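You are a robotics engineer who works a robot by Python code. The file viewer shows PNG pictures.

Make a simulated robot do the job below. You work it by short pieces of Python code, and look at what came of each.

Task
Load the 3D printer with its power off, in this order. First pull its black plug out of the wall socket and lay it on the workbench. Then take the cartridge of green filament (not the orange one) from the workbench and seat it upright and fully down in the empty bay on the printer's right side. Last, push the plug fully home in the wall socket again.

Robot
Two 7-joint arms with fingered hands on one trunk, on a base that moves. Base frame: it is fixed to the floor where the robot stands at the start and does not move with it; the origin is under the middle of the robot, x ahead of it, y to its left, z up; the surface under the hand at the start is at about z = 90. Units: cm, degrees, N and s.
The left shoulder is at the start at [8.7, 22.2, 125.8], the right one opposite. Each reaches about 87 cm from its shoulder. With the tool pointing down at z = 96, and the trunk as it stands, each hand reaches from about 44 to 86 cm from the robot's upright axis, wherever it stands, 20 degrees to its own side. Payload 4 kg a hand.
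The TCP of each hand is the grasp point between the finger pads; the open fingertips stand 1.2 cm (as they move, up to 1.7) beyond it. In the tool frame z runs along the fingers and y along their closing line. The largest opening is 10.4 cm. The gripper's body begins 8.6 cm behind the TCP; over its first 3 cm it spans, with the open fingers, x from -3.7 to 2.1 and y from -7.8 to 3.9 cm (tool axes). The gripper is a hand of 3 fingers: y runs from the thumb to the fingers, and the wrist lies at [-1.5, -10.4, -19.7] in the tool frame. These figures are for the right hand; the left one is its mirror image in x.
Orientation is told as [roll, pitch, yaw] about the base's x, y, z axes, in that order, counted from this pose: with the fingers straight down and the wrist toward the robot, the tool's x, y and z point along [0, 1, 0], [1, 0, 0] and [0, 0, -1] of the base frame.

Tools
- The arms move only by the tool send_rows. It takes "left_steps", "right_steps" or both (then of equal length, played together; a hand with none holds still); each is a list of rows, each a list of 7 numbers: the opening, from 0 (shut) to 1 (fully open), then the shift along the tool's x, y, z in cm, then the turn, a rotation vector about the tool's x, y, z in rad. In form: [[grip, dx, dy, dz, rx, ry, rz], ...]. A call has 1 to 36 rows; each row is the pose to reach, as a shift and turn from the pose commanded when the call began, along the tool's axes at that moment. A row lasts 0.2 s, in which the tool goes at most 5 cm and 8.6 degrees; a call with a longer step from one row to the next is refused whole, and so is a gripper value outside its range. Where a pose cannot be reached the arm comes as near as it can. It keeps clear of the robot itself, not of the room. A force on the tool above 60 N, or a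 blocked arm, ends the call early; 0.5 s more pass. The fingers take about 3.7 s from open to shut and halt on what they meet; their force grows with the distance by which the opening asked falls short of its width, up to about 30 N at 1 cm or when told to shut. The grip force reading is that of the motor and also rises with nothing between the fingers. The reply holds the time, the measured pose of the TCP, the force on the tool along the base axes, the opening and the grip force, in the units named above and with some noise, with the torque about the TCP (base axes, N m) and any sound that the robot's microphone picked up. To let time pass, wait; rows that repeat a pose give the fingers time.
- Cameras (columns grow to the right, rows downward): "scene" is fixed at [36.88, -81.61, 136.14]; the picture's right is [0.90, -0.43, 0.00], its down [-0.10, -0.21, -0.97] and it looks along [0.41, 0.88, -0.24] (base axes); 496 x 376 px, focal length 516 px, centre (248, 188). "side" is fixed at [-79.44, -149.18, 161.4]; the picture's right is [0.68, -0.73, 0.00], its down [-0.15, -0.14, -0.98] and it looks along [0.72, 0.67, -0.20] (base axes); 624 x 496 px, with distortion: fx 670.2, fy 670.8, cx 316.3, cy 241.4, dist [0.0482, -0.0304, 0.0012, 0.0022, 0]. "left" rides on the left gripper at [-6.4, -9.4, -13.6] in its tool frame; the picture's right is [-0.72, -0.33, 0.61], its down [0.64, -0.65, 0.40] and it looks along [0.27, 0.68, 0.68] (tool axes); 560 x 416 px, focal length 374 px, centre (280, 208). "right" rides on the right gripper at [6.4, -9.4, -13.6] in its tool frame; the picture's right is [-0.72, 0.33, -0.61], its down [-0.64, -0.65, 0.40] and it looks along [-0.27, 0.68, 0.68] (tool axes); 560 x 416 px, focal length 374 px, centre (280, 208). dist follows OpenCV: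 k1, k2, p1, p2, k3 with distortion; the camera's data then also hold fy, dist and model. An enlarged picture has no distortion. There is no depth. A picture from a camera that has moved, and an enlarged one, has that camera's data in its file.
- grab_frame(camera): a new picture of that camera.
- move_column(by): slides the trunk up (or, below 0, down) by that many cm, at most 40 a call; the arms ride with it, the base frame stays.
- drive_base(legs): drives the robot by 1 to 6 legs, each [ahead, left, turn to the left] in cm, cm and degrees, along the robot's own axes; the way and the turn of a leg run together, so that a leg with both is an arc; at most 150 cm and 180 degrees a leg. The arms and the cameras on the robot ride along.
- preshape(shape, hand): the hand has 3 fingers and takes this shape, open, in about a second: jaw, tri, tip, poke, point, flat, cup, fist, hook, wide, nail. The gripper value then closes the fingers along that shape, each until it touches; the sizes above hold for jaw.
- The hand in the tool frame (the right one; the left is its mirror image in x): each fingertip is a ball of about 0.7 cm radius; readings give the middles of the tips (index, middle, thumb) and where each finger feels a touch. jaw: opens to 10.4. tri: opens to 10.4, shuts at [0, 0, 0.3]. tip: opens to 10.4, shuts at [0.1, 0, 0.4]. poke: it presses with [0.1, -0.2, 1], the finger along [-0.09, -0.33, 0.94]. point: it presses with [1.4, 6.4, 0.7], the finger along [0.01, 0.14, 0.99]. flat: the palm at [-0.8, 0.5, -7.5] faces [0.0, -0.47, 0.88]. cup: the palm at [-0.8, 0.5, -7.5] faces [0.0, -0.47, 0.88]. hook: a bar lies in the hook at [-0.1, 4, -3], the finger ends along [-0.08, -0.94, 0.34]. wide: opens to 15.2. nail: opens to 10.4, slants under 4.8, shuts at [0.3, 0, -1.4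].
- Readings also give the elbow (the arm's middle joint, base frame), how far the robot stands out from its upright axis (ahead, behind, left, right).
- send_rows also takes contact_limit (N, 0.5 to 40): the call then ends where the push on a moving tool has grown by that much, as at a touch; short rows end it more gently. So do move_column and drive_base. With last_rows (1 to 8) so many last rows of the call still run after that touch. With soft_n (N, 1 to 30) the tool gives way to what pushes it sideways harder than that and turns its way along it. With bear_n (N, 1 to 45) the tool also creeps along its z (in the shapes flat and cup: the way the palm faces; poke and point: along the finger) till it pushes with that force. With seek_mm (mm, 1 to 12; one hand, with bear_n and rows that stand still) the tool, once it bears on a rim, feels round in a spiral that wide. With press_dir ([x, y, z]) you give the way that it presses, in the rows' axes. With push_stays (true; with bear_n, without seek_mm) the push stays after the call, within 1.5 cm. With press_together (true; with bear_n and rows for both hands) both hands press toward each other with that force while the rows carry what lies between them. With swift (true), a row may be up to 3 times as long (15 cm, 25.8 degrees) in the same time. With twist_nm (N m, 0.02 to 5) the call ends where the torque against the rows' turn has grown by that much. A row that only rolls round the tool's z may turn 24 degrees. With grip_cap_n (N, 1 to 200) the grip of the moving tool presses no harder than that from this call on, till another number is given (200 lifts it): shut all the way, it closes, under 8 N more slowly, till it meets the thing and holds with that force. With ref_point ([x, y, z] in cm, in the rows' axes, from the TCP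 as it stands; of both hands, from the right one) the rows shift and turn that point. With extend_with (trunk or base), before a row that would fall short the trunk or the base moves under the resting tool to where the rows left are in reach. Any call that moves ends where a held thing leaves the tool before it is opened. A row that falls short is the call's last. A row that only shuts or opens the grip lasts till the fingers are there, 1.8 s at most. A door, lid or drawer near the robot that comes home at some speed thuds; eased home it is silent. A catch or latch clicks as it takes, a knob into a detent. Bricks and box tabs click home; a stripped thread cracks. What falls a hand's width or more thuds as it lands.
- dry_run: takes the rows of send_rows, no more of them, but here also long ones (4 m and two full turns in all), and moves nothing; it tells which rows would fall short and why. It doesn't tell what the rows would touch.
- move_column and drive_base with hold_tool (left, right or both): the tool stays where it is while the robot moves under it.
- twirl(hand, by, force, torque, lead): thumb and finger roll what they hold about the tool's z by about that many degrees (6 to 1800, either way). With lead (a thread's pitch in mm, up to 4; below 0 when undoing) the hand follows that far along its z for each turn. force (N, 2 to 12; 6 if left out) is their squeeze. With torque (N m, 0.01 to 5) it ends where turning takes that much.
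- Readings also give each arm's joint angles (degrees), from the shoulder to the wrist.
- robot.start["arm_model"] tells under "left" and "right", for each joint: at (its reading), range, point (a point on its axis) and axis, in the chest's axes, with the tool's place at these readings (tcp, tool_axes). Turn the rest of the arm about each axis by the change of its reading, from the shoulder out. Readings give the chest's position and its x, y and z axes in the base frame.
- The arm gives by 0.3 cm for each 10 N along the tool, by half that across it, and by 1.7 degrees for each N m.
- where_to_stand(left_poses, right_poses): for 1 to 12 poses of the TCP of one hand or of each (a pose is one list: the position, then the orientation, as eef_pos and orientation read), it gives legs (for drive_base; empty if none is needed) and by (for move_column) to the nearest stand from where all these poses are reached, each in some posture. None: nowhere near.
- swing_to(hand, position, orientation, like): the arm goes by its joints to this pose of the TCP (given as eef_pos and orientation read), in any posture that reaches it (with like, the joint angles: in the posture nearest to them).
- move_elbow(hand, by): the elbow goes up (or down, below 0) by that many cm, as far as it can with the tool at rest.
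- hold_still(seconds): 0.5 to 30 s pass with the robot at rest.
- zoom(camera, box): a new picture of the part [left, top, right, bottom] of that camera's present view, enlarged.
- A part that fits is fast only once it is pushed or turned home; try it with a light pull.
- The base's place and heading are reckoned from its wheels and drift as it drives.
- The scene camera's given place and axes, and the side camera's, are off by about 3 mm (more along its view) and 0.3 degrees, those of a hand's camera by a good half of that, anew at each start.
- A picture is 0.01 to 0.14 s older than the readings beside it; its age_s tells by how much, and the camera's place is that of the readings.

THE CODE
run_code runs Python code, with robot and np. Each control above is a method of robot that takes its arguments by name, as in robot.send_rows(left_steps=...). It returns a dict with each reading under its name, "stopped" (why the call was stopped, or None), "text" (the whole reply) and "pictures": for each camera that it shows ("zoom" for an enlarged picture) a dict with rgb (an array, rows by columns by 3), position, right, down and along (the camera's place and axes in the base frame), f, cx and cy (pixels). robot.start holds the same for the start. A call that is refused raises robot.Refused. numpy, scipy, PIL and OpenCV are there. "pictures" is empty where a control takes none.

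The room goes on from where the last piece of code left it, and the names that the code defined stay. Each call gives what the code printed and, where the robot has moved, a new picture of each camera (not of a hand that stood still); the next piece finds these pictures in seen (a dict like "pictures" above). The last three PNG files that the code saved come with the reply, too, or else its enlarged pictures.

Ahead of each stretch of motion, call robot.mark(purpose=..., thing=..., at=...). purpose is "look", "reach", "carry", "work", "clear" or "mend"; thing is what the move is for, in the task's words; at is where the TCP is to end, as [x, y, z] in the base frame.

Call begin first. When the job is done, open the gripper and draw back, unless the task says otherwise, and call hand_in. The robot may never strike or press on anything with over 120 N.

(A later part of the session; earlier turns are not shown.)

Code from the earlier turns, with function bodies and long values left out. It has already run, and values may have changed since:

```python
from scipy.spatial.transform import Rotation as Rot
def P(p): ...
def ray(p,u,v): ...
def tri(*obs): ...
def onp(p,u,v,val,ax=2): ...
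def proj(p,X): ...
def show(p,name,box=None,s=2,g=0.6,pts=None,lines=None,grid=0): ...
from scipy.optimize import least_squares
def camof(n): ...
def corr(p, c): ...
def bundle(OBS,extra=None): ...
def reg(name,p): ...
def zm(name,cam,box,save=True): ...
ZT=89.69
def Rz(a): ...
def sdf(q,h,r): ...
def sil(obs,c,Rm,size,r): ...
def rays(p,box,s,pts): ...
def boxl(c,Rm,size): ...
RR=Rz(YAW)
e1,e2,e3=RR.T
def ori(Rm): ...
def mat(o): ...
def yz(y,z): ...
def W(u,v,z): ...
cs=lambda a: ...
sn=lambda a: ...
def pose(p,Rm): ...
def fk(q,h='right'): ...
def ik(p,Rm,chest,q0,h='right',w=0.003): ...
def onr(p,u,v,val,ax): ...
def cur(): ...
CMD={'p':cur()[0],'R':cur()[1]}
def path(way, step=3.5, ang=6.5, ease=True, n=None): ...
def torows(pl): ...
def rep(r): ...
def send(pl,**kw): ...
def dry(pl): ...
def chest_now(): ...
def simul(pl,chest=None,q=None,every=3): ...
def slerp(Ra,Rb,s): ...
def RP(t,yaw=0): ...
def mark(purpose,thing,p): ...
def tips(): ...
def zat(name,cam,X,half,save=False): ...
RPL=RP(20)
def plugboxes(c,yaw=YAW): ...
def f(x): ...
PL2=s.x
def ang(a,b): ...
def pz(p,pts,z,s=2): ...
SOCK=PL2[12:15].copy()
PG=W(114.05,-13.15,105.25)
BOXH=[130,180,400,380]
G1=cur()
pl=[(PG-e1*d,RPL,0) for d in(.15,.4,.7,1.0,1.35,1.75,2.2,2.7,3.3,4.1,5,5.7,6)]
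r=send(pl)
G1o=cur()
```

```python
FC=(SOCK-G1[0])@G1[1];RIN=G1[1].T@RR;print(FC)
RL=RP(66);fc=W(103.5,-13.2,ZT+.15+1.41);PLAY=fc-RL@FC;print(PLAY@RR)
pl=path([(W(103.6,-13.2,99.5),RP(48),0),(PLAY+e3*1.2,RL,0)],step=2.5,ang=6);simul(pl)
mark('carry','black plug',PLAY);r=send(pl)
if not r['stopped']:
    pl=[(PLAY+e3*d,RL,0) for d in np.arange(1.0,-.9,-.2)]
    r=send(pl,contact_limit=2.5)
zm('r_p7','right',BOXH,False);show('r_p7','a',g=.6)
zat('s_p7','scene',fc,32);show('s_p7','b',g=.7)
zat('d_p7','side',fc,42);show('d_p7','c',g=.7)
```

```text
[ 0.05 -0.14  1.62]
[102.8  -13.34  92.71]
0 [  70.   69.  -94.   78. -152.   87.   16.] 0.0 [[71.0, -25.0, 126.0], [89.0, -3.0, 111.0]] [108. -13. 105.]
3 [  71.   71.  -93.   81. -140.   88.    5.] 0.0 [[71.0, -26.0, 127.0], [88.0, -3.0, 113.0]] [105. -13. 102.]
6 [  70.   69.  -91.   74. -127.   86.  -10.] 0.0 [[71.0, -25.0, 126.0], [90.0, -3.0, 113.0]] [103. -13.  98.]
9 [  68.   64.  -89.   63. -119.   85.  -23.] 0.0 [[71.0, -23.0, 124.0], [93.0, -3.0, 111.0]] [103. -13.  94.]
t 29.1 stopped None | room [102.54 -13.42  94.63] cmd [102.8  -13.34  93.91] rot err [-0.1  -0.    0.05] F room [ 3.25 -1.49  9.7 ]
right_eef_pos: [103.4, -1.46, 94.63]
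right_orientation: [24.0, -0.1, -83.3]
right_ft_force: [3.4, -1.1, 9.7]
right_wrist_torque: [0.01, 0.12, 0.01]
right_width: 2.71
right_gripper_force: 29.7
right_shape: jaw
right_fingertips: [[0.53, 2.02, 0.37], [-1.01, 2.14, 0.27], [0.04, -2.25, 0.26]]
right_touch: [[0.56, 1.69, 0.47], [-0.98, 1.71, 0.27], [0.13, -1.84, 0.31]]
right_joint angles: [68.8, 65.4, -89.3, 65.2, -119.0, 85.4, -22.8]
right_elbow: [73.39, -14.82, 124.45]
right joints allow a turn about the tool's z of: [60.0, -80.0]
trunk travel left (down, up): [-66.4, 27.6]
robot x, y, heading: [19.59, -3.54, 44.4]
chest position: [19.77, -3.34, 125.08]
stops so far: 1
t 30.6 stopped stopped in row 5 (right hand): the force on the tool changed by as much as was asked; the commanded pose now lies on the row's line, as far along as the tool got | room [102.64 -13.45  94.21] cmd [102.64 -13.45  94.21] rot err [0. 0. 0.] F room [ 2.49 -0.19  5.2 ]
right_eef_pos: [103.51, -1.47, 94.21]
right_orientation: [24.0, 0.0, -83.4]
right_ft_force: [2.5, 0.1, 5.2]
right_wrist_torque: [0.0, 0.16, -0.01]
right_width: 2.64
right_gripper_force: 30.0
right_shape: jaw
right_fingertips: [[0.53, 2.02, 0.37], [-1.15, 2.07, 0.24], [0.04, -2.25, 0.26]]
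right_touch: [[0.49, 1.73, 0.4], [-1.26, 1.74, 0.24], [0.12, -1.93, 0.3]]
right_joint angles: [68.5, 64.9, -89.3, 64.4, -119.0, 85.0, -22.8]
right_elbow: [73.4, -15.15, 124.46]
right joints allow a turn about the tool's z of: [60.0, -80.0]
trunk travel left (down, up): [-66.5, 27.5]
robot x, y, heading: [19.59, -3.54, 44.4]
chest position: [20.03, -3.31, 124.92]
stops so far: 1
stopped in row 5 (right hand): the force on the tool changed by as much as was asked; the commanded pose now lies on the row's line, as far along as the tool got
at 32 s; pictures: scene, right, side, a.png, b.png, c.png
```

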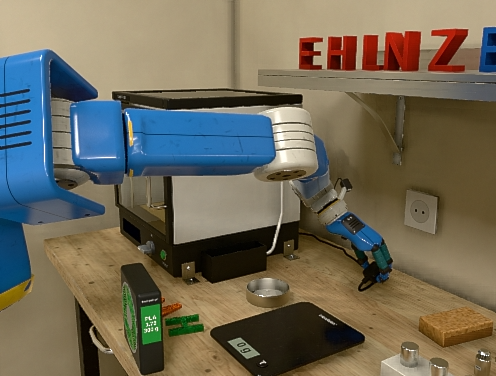

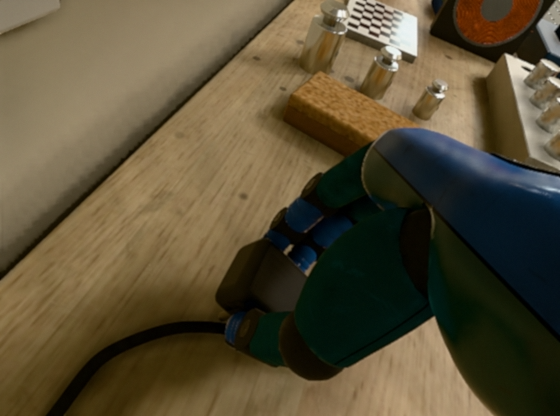

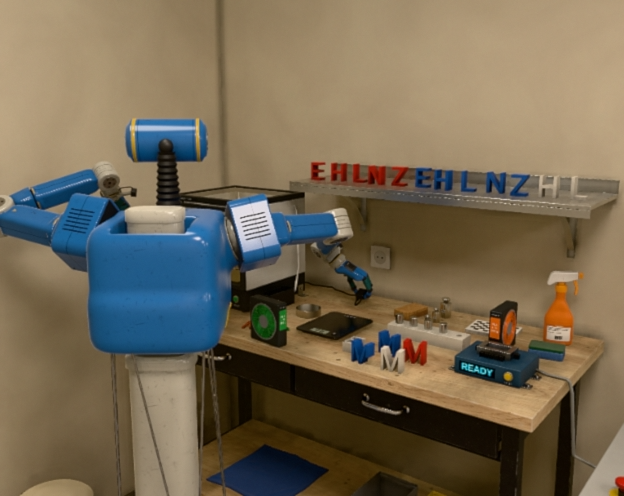

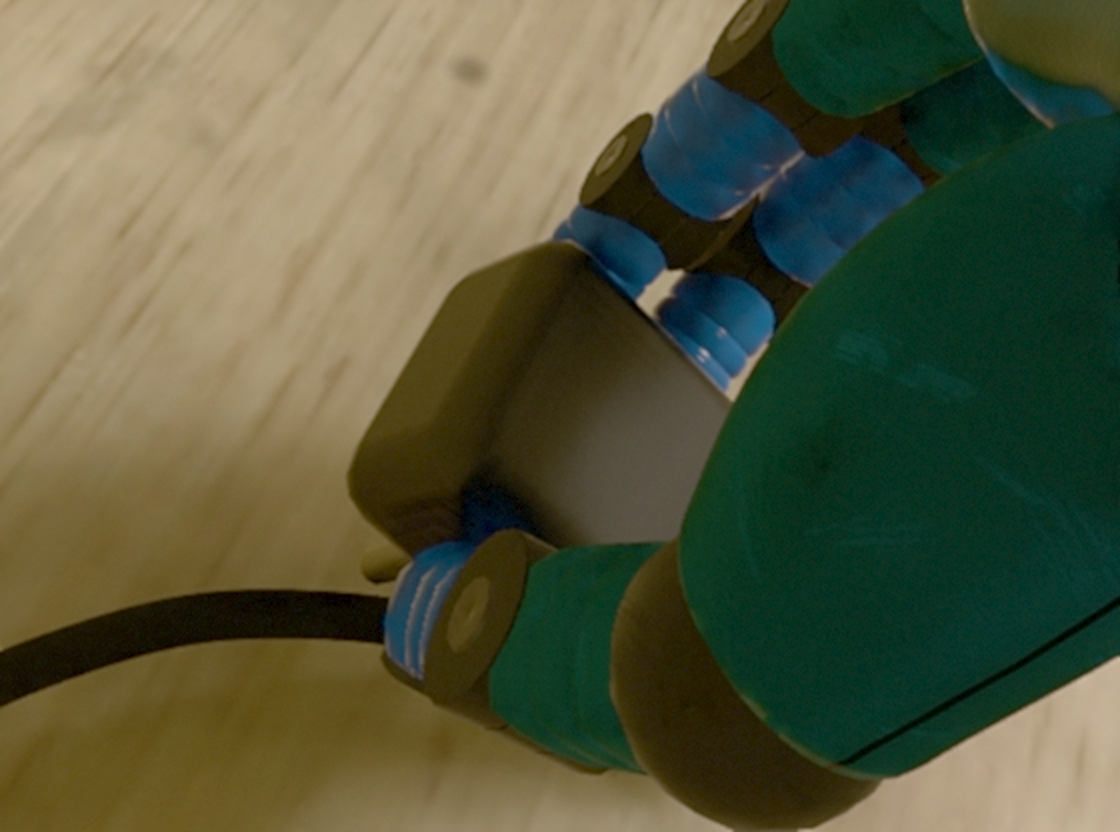

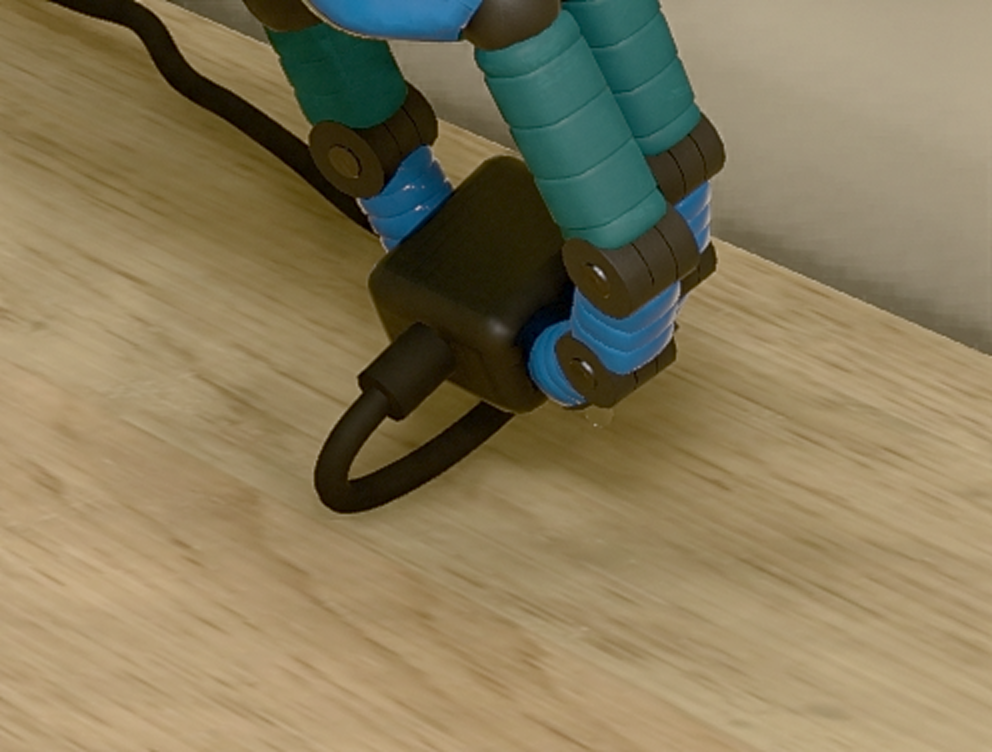

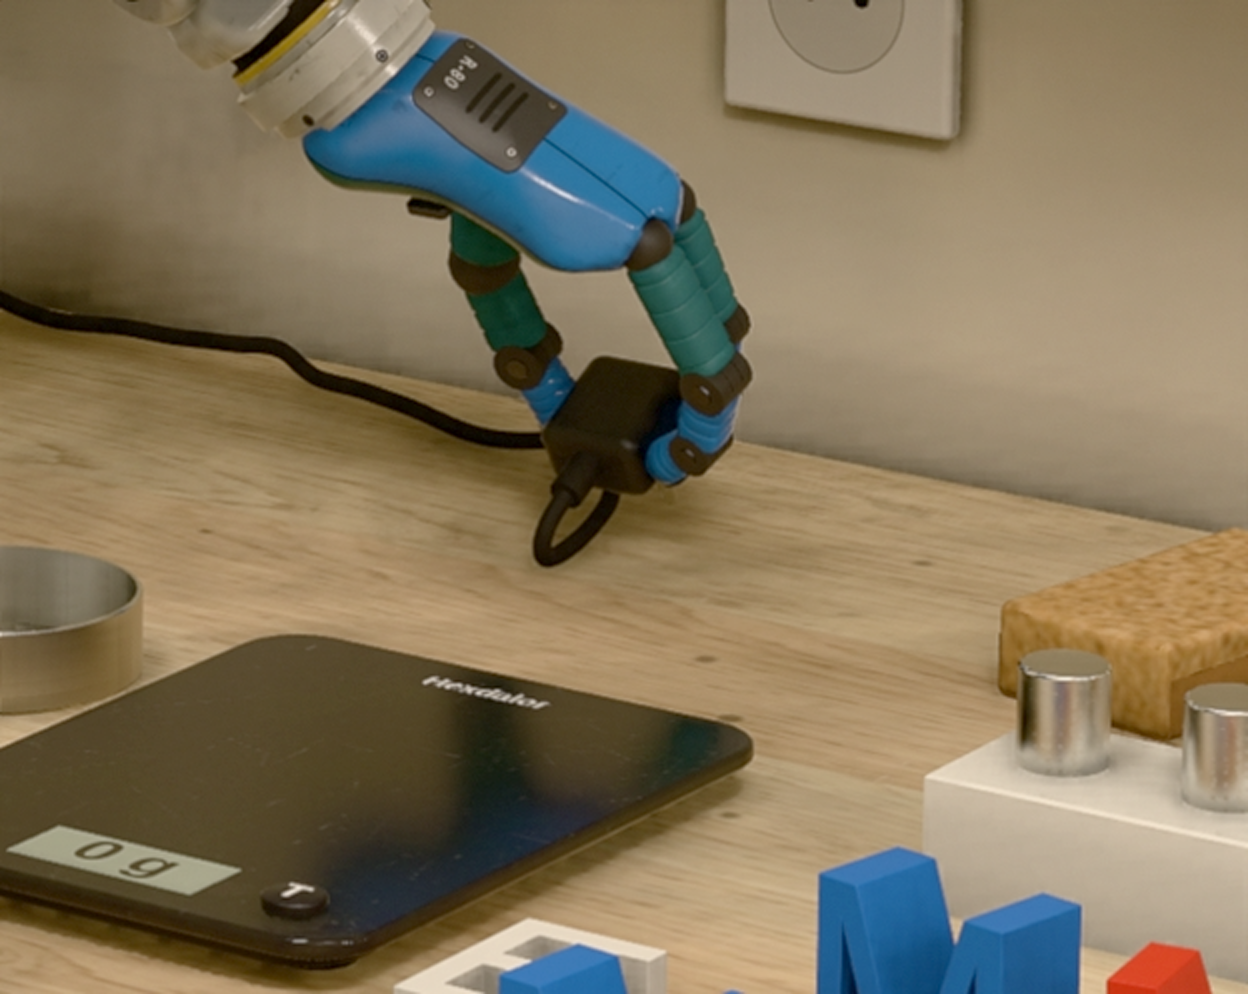

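```python
print('cord s',np.array(pz('s_p7',[(342,497),(400,478),(450,452),(490,422),(365,220),(300,160),(200,92)],ZT+.3))@RR)
print('cord d',np.array(pz('d_p7',[(545,558),(580,538),(610,500),(540,440),(480,436),(400,403)],ZT+.3))@RR)
print('cord r',np.array(pz('r_p7',[(380,618),(250,614),(130,630),(5,675)],ZT+.45))@RR)
PS=PL2[4:7];PR=PL2[7]
def fitplug(obs,c0,R0_,extra=None,wp=.02,wr=.003):
    def g(x): return c0+x[:3],R0_@Rot.from_rotvec(np.radians(x[3:])).as_matrix()
    def f(x):
        c,Rm=g(x);r=[sil(obs,c,Rm,PS,PR),x[:3]*wp,x[3:]*wr]
        if extra:
            for (o,d),q in extra:
                X=c+Rm@np.array(q)-o;r.append(X-d*(X@d))
        return np.concatenate(r)
    s=least_squares(f,np.zeros(6));print('res',np.round(s.fun,2));return g(s.x)
PIN=[PS[0]/2+1.7,.95,0]
o6=rays('r_p6',[0,0],2,[(365,452),(400,385),(445,300),(470,272),(520,259),(570,252),(600,257),(640,308),(715,418),(360,490),(385,528)])
p,Rm=G1o
c6,R6=fitplug(o6,p+Rm@FC-RR[:,0]*1.2,RR,[(rays('r_p6',[0,0],2,[(340,538)])[0],PIN)])
print((c6-p)@Rm,np.degrees(Rot.from_matrix(RIN.T@Rm.T@R6).as_rotvec()))
o7=rays('r_p7',[0,0],2,[(355,452),(400,372),(445,298),(470,275),(510,257),(555,241),(585,252),(650,315),(725,397),(350,492),(380,530)])
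p,Rm=cur()
c7,R7=fitplug(o7,p+Rm@((c6-G1o[0])@G1o[1]),Rm@RIN,[(rays('r_p7',[0,0],2,[(380,566)])[0],PIN)])
print((c7-p)@Rm,np.degrees(Rot.from_matrix(RIN.T@Rm.T@R7).as_rotvec()))
print('centre',c7@RR,'pins',[(c7+R7@np.array([PIN[0],y,0]))@RR for y in(.95,-.95)],np.degrees(Rot.from_matrix(RR.T@R7).as_rotvec()))
print('tail',[(c7+R7@np.array([-.4,0,-d]))@RR for d in(3.4,6,7)])
OFF=W(.4,.35,.15)
show('s_p7','a',g=.55,lines=boxl(c7-OFF,R7,PS),pts=[c7-OFF+R7@np.array(q) for q in(PIN,[PIN[0],-.95,0],[-.4,0,-3.4],[-.4,0,-6])])
```

```text
cord s [[ 99.03 -13.18  89.99]
 [100.48 -13.14  89.99]
 [102.04 -12.8   89.99]
 [103.61 -12.23  89.99]
 [108.48  -3.94  89.99]
 [109.61  -0.9   89.99]
 [110.48   3.03  89.99]]
cord d [[ 99.03 -13.19  89.99]
 [101.42 -12.92  89.99]
 [105.4  -11.47  89.99]
 [109.71  -6.05  89.99]
 [108.95  -4.25  89.99]
 [110.6   -0.02  89.99]]
cord r [[103.7  -12.12  90.14]
 [105.17 -11.46  90.14]
 [106.35 -10.67  90.14]
 [107.32  -9.6   90.14]]
res [-0.01 -0.01 -0.01 -0.02  0.02  0.02  0.01 -0.01 -0.02  0.01  0.02  0.
 -0.   -0.   -0.   -0.    0.    0.    0.01 -0.  ]
[-0.53 -0.03  0.59] [-0.78 -0.23  0.48]
res [-0.01  0.01 -0.01  0.    0.01  0.02 -0.    0.02 -0.03  0.    0.01  0.
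  0.    0.    0.    0.04 -0.    0.01  0.01 -0.  ]
[-0.38 -0.22  0.49] [ 1.33 14.26 -0.61]
centre [102.49 -13.22  93.61] pins [array([103.96, -12.29,  91.1 ]), array([103.91, -14.19,  91.08])] [ 1.18 60.16 -1.15]
tail [array([ 99.34, -13.13,  92.27]), array([ 97.09, -13.06,  90.97]), array([ 96.22, -13.04,  90.48])]
at 32 s; pictures: a.png
```

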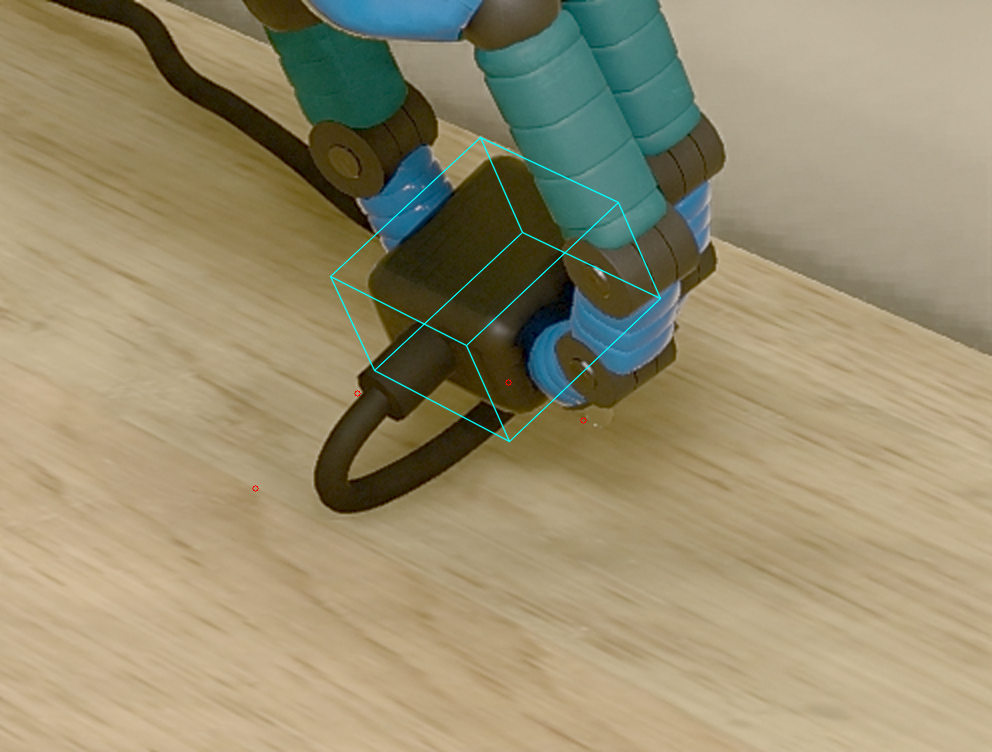

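```python
pl=path([(W(103,-15.5,95.6),RP(66,-10),0),(W(103.8,-20.5,95),RP(62,-30),0)],step=1.3,ang=4);simul(pl);dry(pl)
mark('mend','black plug',pl[-1][0]);r=send(pl)
def look(n,X,half=32):
    zm('r_p%s'%n,'right',BOXH,False);show('r_p%s'%n,'a',g=.6)
    zat('s_p%s'%n,'scene',X,half);show('s_p%s'%n,'b',g=.6)
    zat('d_p%s'%n,'side',X,42);show('d_p%s'%n,'c',g=.7)
look(8,W(103,-17,92),40)
```

```text
0 [  69.   64.  -89.   63. -118.   86.  -23.] 0.0 [[72.0, -23.0, 124.0], [94.0, -3.0, 112.0]] [103. -14.  94.]
3 [  69.   62.  -88.   56. -115.   90.  -21.] 0.0 [[72.0, -22.0, 124.0], [96.0, -4.0, 113.0]] [103. -16.  96.]
6 [  68.   59.  -88.   46. -114.   93.  -17.] 0.0 [[72.0, -20.0, 123.0], [98.0, -5.0, 112.0]] [103. -18.  95.]
9 [  67.   54.  -87.   34. -113.   94.  -17.] 0.0 [[72.0, -18.0, 121.0], [100.0, -6.0, 112.0]] [104. -20.  95.]
every row is in reach
right fingertips at the last pose, as now bent (base frame): [[105.2, -10.5, 94.5], [103.8, -10.0, 93.7], [106.4, -6.2, 94.3]]
t 38.1 stopped None | room [103.78 -20.5   94.62] cmd [103.8 -20.5  95. ] rot err [ 0.17 -0.1   0.05] F room [-1.29  1.06 -0.2 ]
right_eef_pos: [105.46, -8.34, 94.62]
right_orientation: [28.0, 0.2, -113.3]
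right_ft_force: [-1.4, 0.9, -0.2]
right_wrist_torque: [0.03, 0.07, 0.03]
right_width: 2.6
right_gripper_force: 29.9
right_shape: jaw
right_fingertips: [[0.53, 2.02, 0.37], [-1.16, 2.22, 0.42], [-0.13, -2.28, 0.2]]
right_touch: [[0.51, 1.67, 0.31], [-1.22, 1.85, 0.4], [-0.13, -1.86, 0.29]]
right_joint angles: [67.3, 55.0, -87.3, 35.6, -112.4, 93.6, -16.0]
right_elbow: [73.21, -9.7, 121.44]
right joints allow a turn about the tool's z of: [10.0, -110.0]
trunk travel left (down, up): [-66.5, 27.5]
robot x, y, heading: [19.59, -3.54, 44.4]
chest position: [19.99, -3.3, 124.96]
stops so far: 1
at 38 s; pictures: scene, right, side, a.png, b.png, c.png
```

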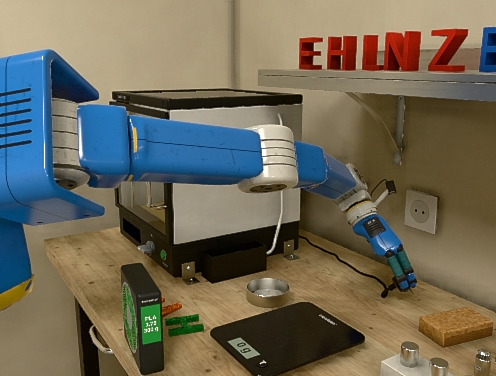

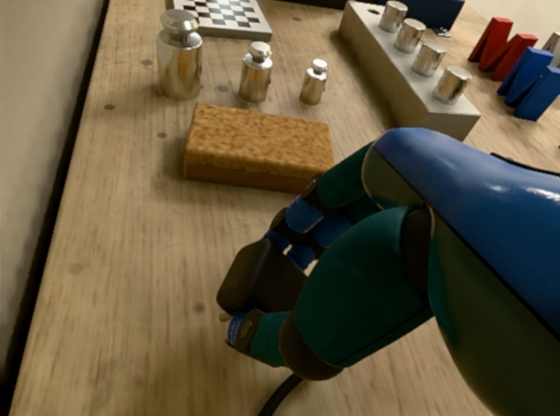

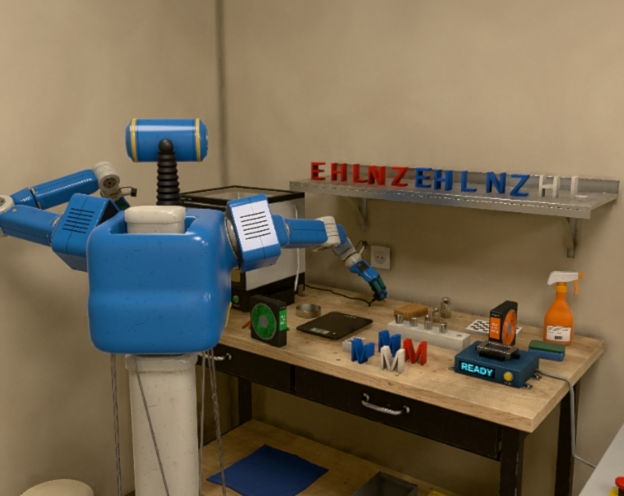

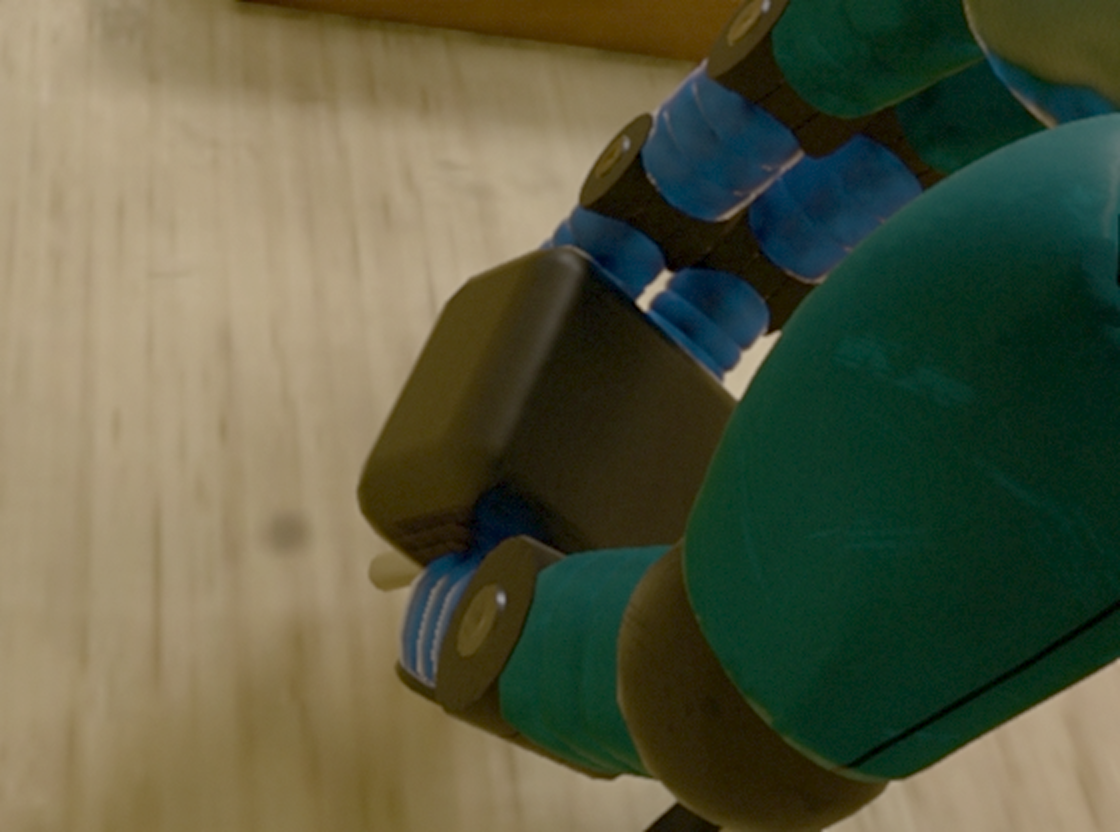

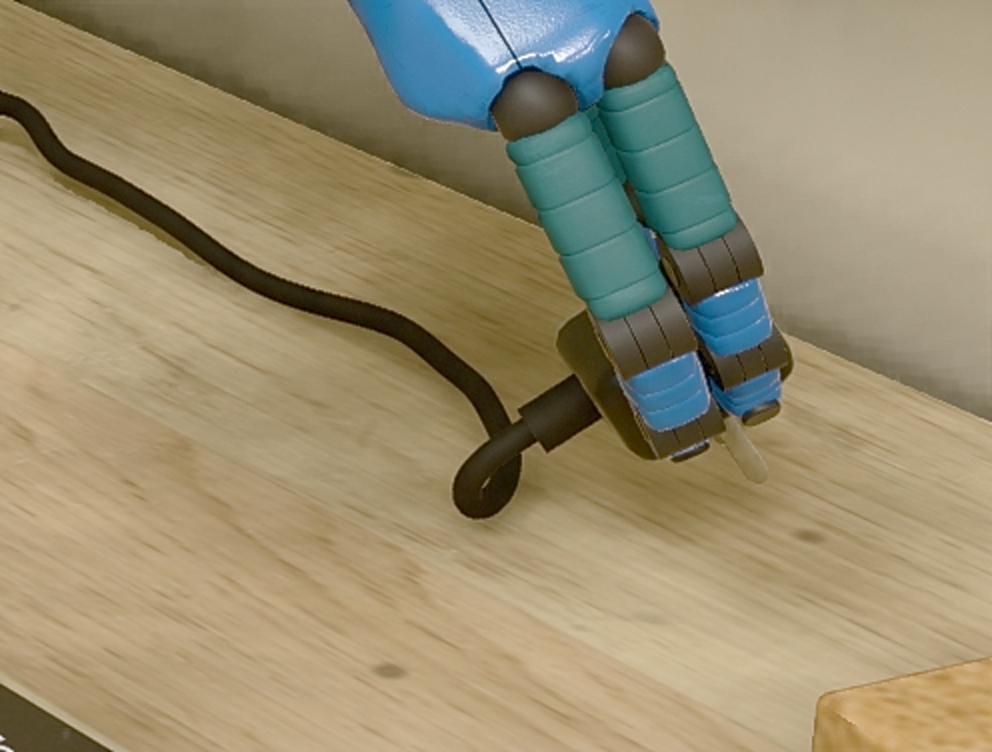

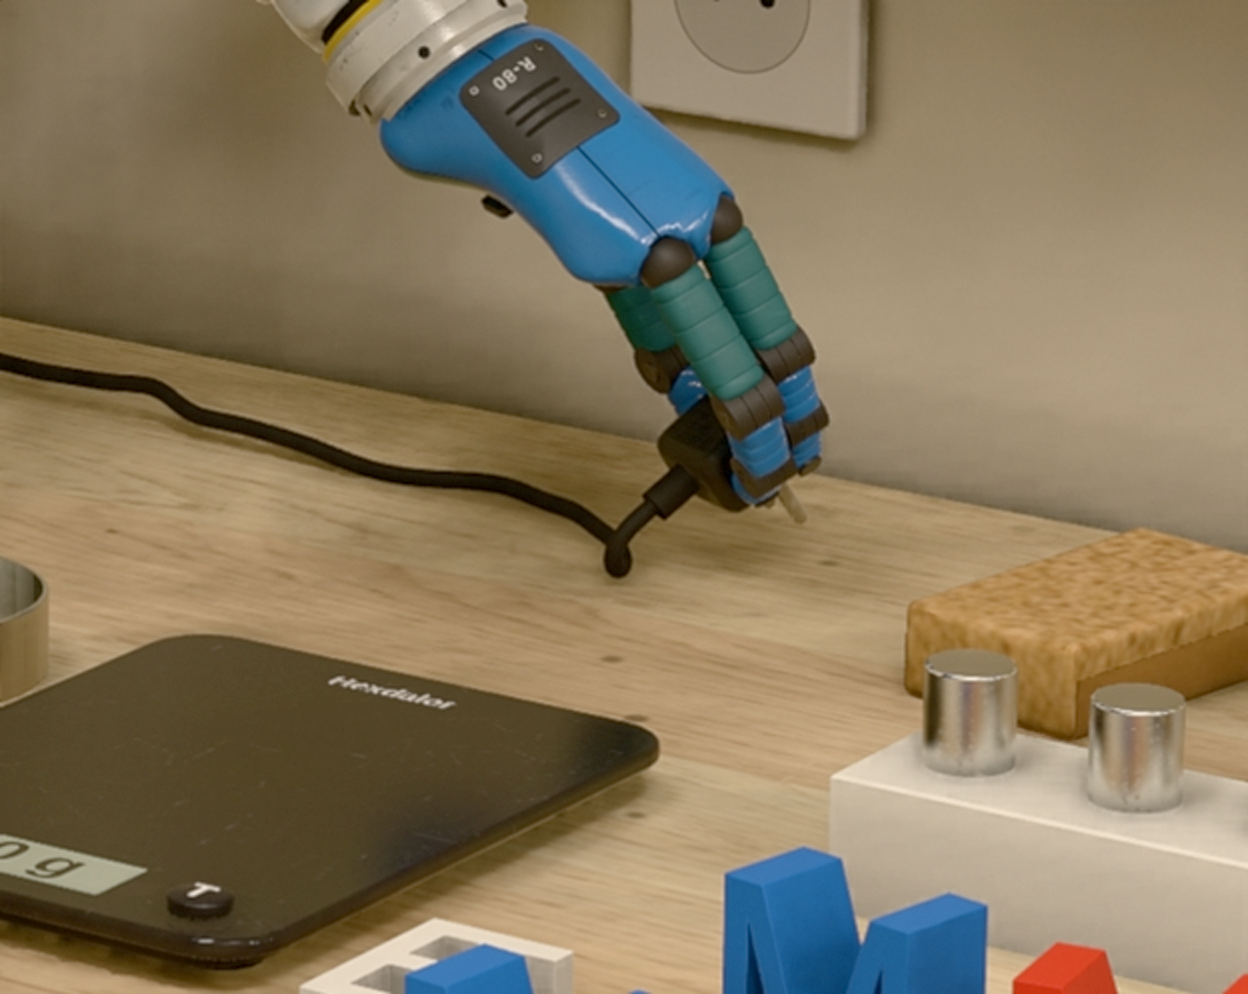

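```python
g=robot.grab_frame(camera='right');print([k for k in g])
r=robot.hold_still(seconds=1.0);rep(r)
o8=rays('r_p8',[0,0],2,[(365,462),(400,392),(445,307),(470,280),(510,262),(555,247),(590,257),(650,318),(735,398),(360,503),(390,542)])
p,Rm=cur()
c8,R8=fitplug(o8,p+Rm@np.array([-.4,-.1,.5]),Rm@RIN,[(rays('r_p8',[0,0],2,[(387,572)])[0],PIN)])
print((c8-p)@Rm,np.degrees(Rot.from_matrix(RIN.T@Rm.T@R8).as_rotvec()))
CIN8=(c8-p)@Rm;RIN8=Rm.T@R8
print('centre',c8@RR,'pins',[(c8+R8@np.array([PIN[0],y,0]))@RR for y in(.95,-.95)],Rot.from_matrix(RR.T@R8).as_euler('ZXY',degrees=True))
print('relief end',tri(('s_p8',535/2,428/2),('d_p8',656/2,505/2))[0]@RR,'low',tri(('s_p8',480/2,505/2),('d_p8',618/2,566/2))[0]@RR)
print('cord s',np.array(pz('s_p8',[(480,505),(510,470),(480,390),(400,328),(260,282),(150,205),(60,158)],ZT+.3))@RR)
print('cord d',np.array(pz('d_p8',[(618,566),(610,535),(570,510),(480,482),(380,472),(250,427)],ZT+.3))@RR)
```

```text
['stopped', 'text', 'taken', 'pictures']
t 39.1 stopped None | room [103.79 -20.52  94.61] cmd [103.8 -20.5  95. ] rot err [ 0.17 -0.1   0.05] F room [-1.4   0.97  0.6 ]
right_eef_pos: [105.47, -8.36, 94.61]
right_orientation: [28.0, 0.2, -113.3]
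right_ft_force: [-1.5, 0.8, 0.6]
right_mean force: [-0.93, 1.33, 0.43]
right_wrist_torque: [0.08, 0.07, 0.0]
right_width: 2.6
right_gripper_force: 29.8
right_shape: jaw
right_fingertips: [[0.53, 2.02, 0.37], [-1.16, 2.22, 0.42], [-0.13, -2.28, 0.2]]
right_touch: [[0.57, 1.65, 0.42], [-1.1, 1.8, 0.42], [-0.12, -1.92, 0.31]]
right_joint angles: [67.3, 55.0, -87.3, 35.5, -112.4, 93.6, -16.0]
right_elbow: [73.21, -9.7, 121.44]
trunk travel left (down, up): [-66.5, 27.5]
robot x, y, heading: [19.59, -3.54, 44.4]
chest position: [19.97, -3.29, 124.96]
stops so far: 1
res [-0.01  0.   -0.02  0.01  0.02  0.01  0.01 -0.02 -0.01 -0.01  0.01 -0.
  0.    0.   -0.    0.04  0.    0.01  0.   -0.  ]
[-0.49 -0.1   0.36] [-1.59 13.64  0.02]
centre [103.62 -20.3   94.06] pins [array([105.5 , -20.28,  91.66]), array([104.59, -21.95,  91.68])] [-28.77  -0.72  55.55]
relief end [100.99 -19.26  92.29] low [100.58 -18.24  90.24]
cord s [[100.97 -17.89  89.99]
 [102.82 -16.99  89.99]
 [105.37 -13.65  89.99]
 [106.35 -10.19  89.99]
 [105.47  -6.47  89.99]
 [106.55  -1.46  89.99]
 [106.75   2.1   89.99]]
cord d [[101.36 -17.73  89.99]
 [103.96 -15.82  89.99]
 [105.48 -13.41  89.99]
 [106.38  -9.49  89.99]
 [105.43  -6.34  89.99]
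 [107.2   -0.13  89.99]]
at 39 s; pictures: scene, side
```

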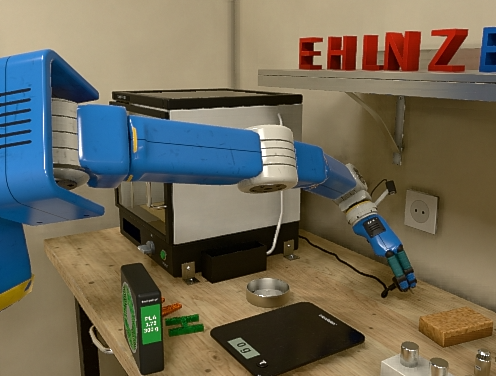

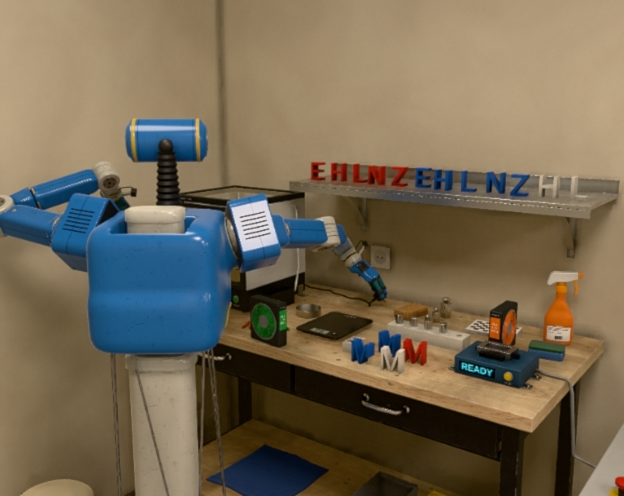

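```python
p0=CMD['p'].copy();Rm=CMD['R']
pl=[(p0+W(.3*np.sin(a),-1.8*np.sin(a),-1.9*(1-np.cos(a))*.5-1.9*.5*a/(np.pi/2)),Rm,0) for a in np.linspace(0,np.pi/2,11)[1:]]
mark('carry','black plug',pl[-1][0]);r=send(pl,contact_limit=3)
look(9,W(103,-20,92),32)
```

```text
t 42.0 stopped stopped in row 10 (right hand): the force on the tool changed by as much as was asked; the commanded pose now lies on the row's line, as far along as the tool got | room [104.02 -22.2   93.18] cmd [104.02 -22.2   93.18] rot err [0. 0. 0.] F room [0.16 1.39 2.  ]
right_eef_pos: [105.89, -10.0, 93.18]
right_orientation: [27.6, 0.3, -113.5]
right_ft_force: [0.0, 1.4, 2.0]
right_wrist_torque: [0.16, 0.1, -0.01]
right_width: 2.69
right_gripper_force: 30.0
right_shape: jaw
right_fingertips: [[0.53, 2.02, 0.37], [-1.19, 2.15, 0.33], [0.29, -2.3, 0.27]]
right_touch: [[0.53, 1.65, 0.39], [-1.13, 1.56, 0.34], [0.14, -1.88, 0.34]]
right_joint angles: [65.4, 54.1, -87.2, 31.7, -112.1, 90.8, -18.2]
right_elbow: [72.91, -9.92, 120.31]
right joints allow a turn about the tool's z of: [10.0, -110.0]
trunk travel left (down, up): [-66.5, 27.5]
robot x, y, heading: [19.59, -3.54, 44.4]
chest position: [19.94, -3.32, 124.96]
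stops so far: 1
stopped in row 10 (right hand): the force on the tool changed by as much as was asked; the commanded pose now lies on the row's line, as far along as the tool got
at 42 s; pictures: scene, right, side, a.png, b.png, c.png
```

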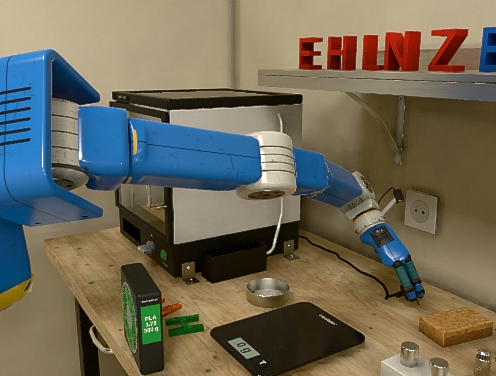

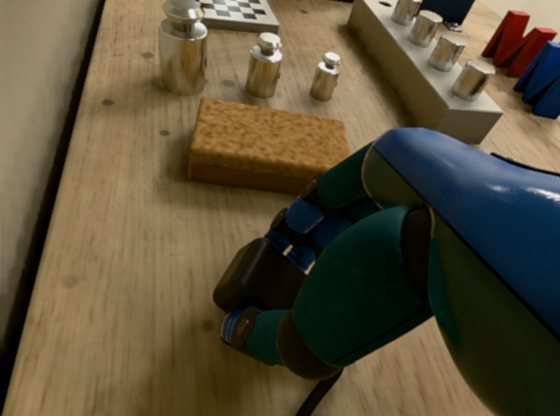

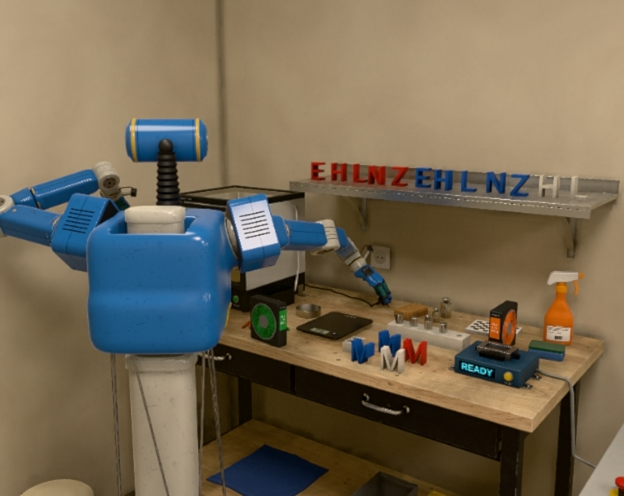

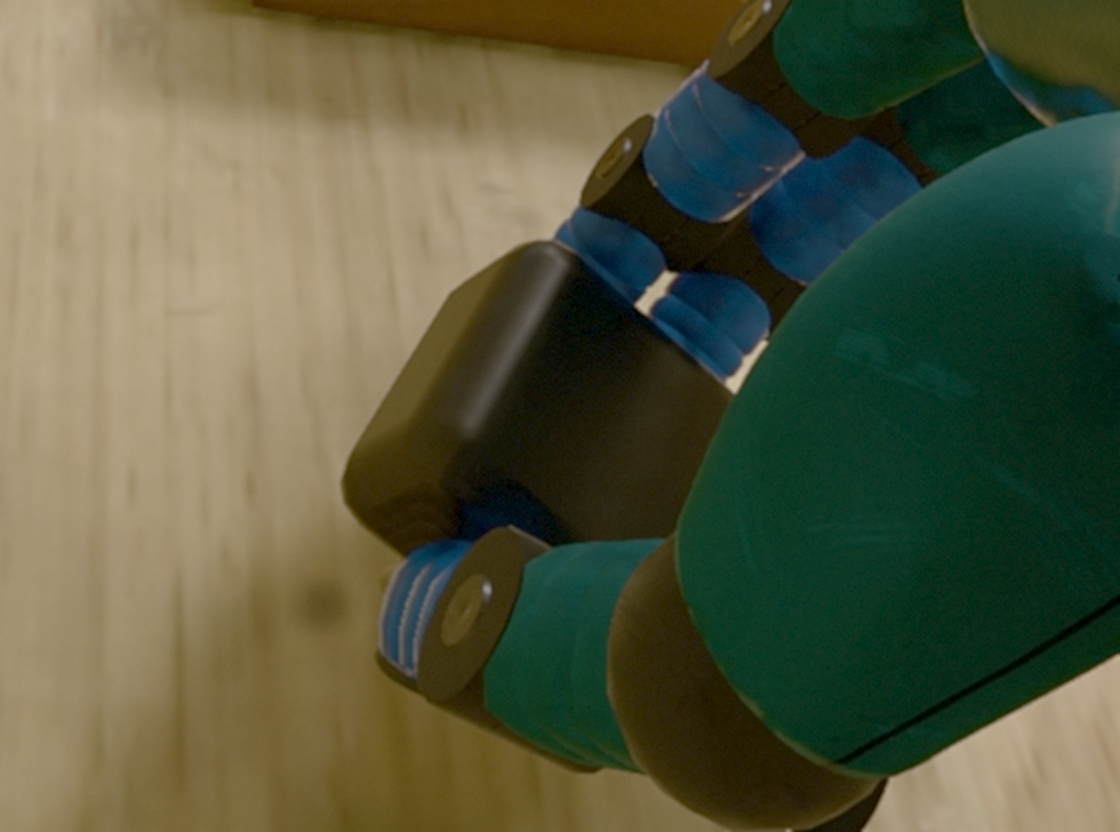

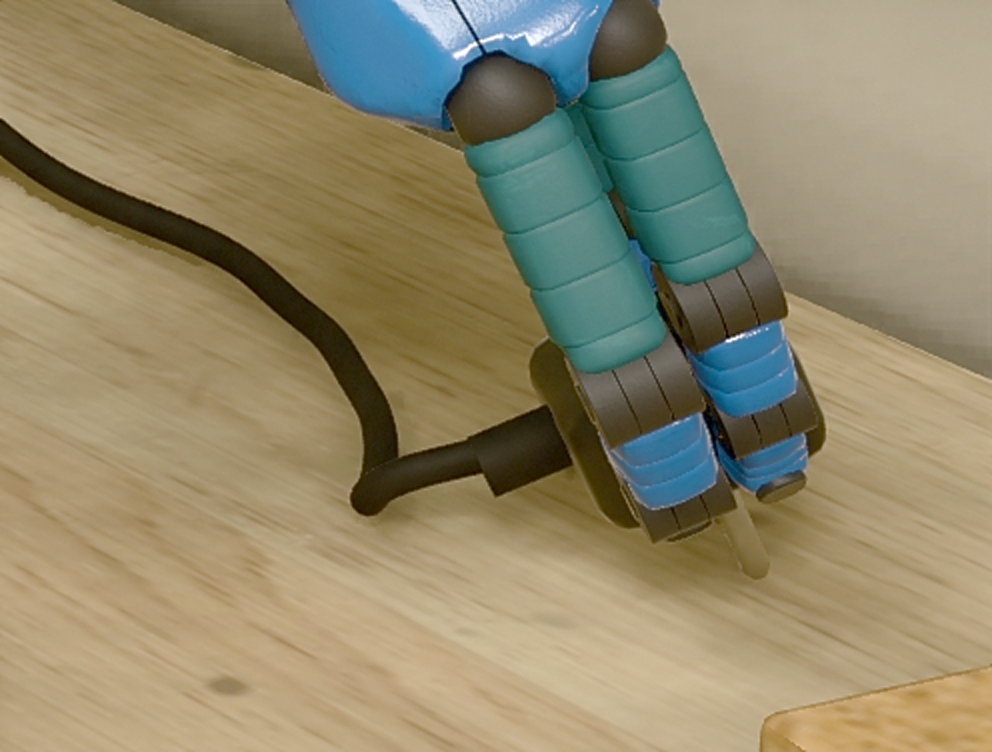

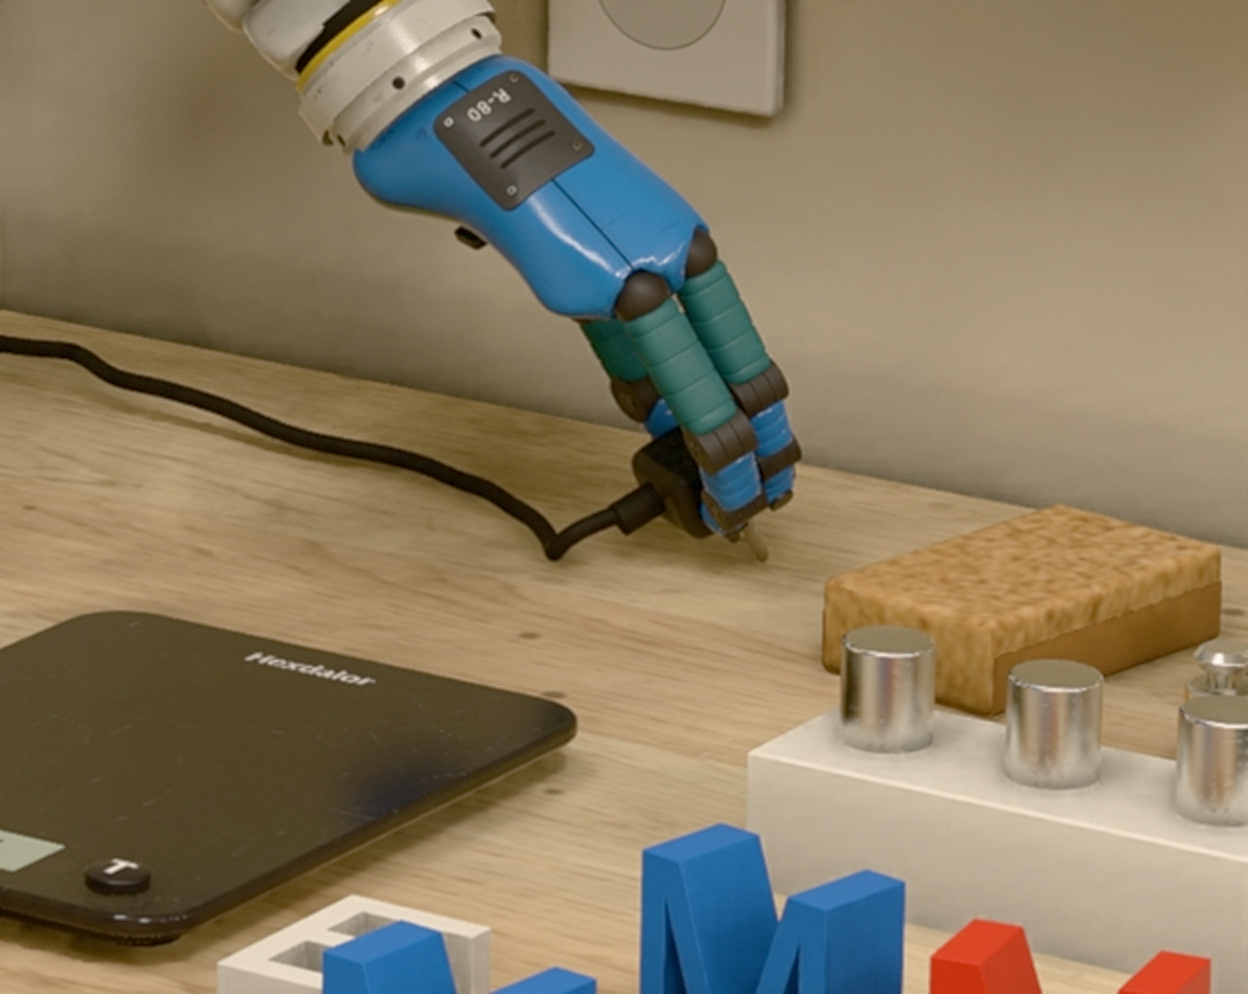

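```python
o9=rays('r_p9',[0,0],2,[(350,455),(390,388),(430,321),(452,292),(490,265),(535,241),(570,249),(650,320),(725,386),(346,497),(385,539)])
p,Rm=cur()
c9,R9=fitplug(o9,p+Rm@CIN8,Rm@RIN8,wr=.001)
print((c9-p)@Rm,np.degrees(Rot.from_matrix(RIN.T@Rm.T@R9).as_rotvec()))
print('centre',c9@RR,'pins',[(c9+R9@np.array([PIN[0],y,0]))@RR for y in(.95,-.95)],Rot.from_matrix(RR.T@R9).as_euler('ZXY',degrees=True))
print('pin8',tri(('s_p8',758/2,473/2),('d_p8',800/2,517/2))[0]@RR,'pin9',tri(('s_p9',756/2,566/2),('d_p9',762/2,554/2))[0]@RR)
for c,Rm in((c7,R7),(c8,R8),(c9,R9)): print([np.round((c+Rm@np.array([-.4,0,-d]))@RR,2) for d in(6,7,8)])
show('s_p9','a',box=[160,150,440,320],s=4,g=.8,lines=boxl(c9-OFF,R9,PS),pts=[c9-OFF+R9@np.array(q) for q in(PIN,[PIN[0],-.95,0],[-.4,0,-3.4],[-.4,0,-6],[-.4,0,-7.5])])
```

```text
res [-0.   -0.    0.   -0.    0.   -0.    0.   -0.    0.    0.   -0.    0.
 -0.   -0.    0.    0.01  0.  ]
[-0.39  0.01  0.51] [ 3.22 21.22  2.49]
centre [103.92 -22.15  92.55] pins [array([105.62, -21.84,  90.03]), array([104.63, -23.46,  89.89])] [-31.25   4.31  63.58]
pin8 [104.56 -22.21  91.56] pin9 [104.42 -23.9   89.98]
[array([ 97.09, -13.06,  90.97]), array([ 96.22, -13.04,  90.48]), array([ 95.36, -13.01,  89.98])]
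[array([ 99.07, -17.84,  91.  ]), array([ 98.34, -17.45,  90.43]), array([ 97.61, -17.06,  89.87])]
[array([ 99.26, -19.12,  90.25]), array([ 98.51, -18.63,  89.8 ]), array([ 97.77, -18.13,  89.36])]
at 42 s; pictures: a.png
```

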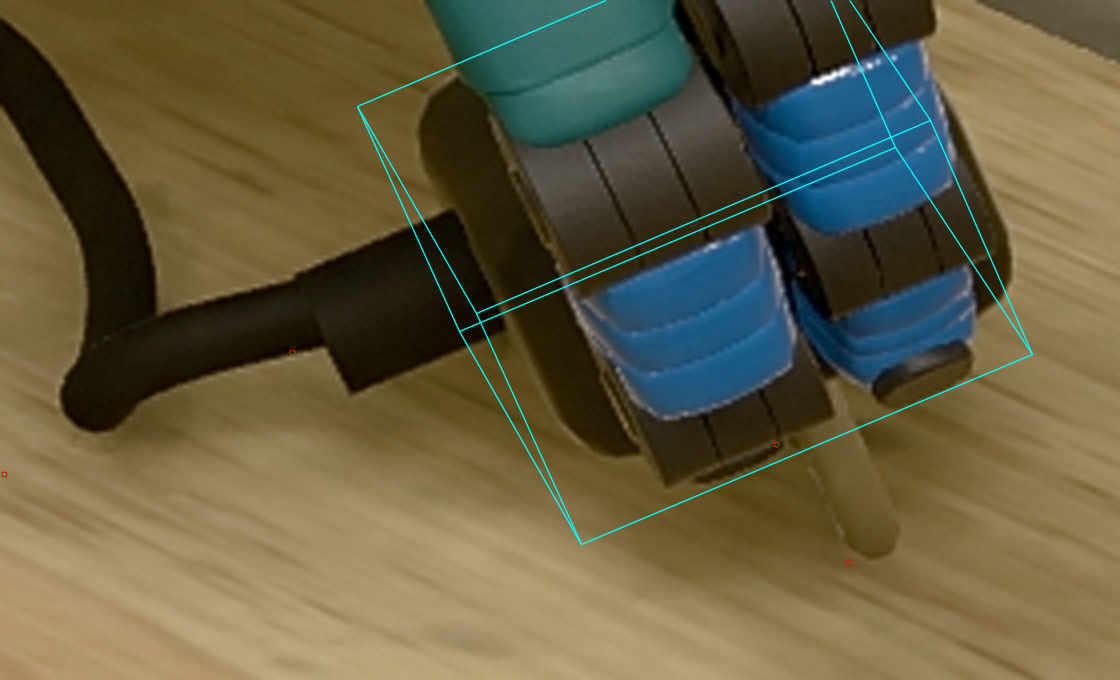

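```python
mark('clear','black plug',CMD['p'])
r=send([(CMD['p'],CMD['R'],g) for g in(.25,.28,.31,.34,.38,.44)])
look(10,W(103,-20,92),32)
```

```text
t 43.7 stopped None | room [104.17 -22.32  93.04] cmd [104.02 -22.2   93.18] rot err [-0.32 -0.16 -0.  ] F room [ 0.64 -0.58  0.3 ]
right_eef_pos: [106.05, -10.11, 93.04]
right_orientation: [27.9, 0.1, -113.5]
right_ft_force: [0.7, -0.5, 0.3]
right_mean force: [0.25, 0.75, 0.87]
right_wrist_torque: [0.01, -0.04, 0.01]
right_width: 4.47
right_gripper_force: 0.1
right_shape: jaw
right_fingertips: [[0.56, 2.98, 0.41], [-1.03, 2.98, 0.44], [-0.01, -3.2, 0.39]]
right_touch: [-, -, [-0.45, -2.45, 0.31]]
right_joint angles: [65.4, 53.9, -87.3, 31.6, -112.2, 90.7, -18.0]
right_elbow: [72.91, -9.92, 120.31]
right joints allow a turn about the tool's z of: [10.0, -110.0]
trunk travel left (down, up): [-66.5, 27.5]
robot x, y, heading: [19.59, -3.54, 44.4]
chest position: [20.02, -3.33, 124.96]
stops so far: 1
at 44 s; pictures: scene, right, side, a.png, b.png, c.png
```

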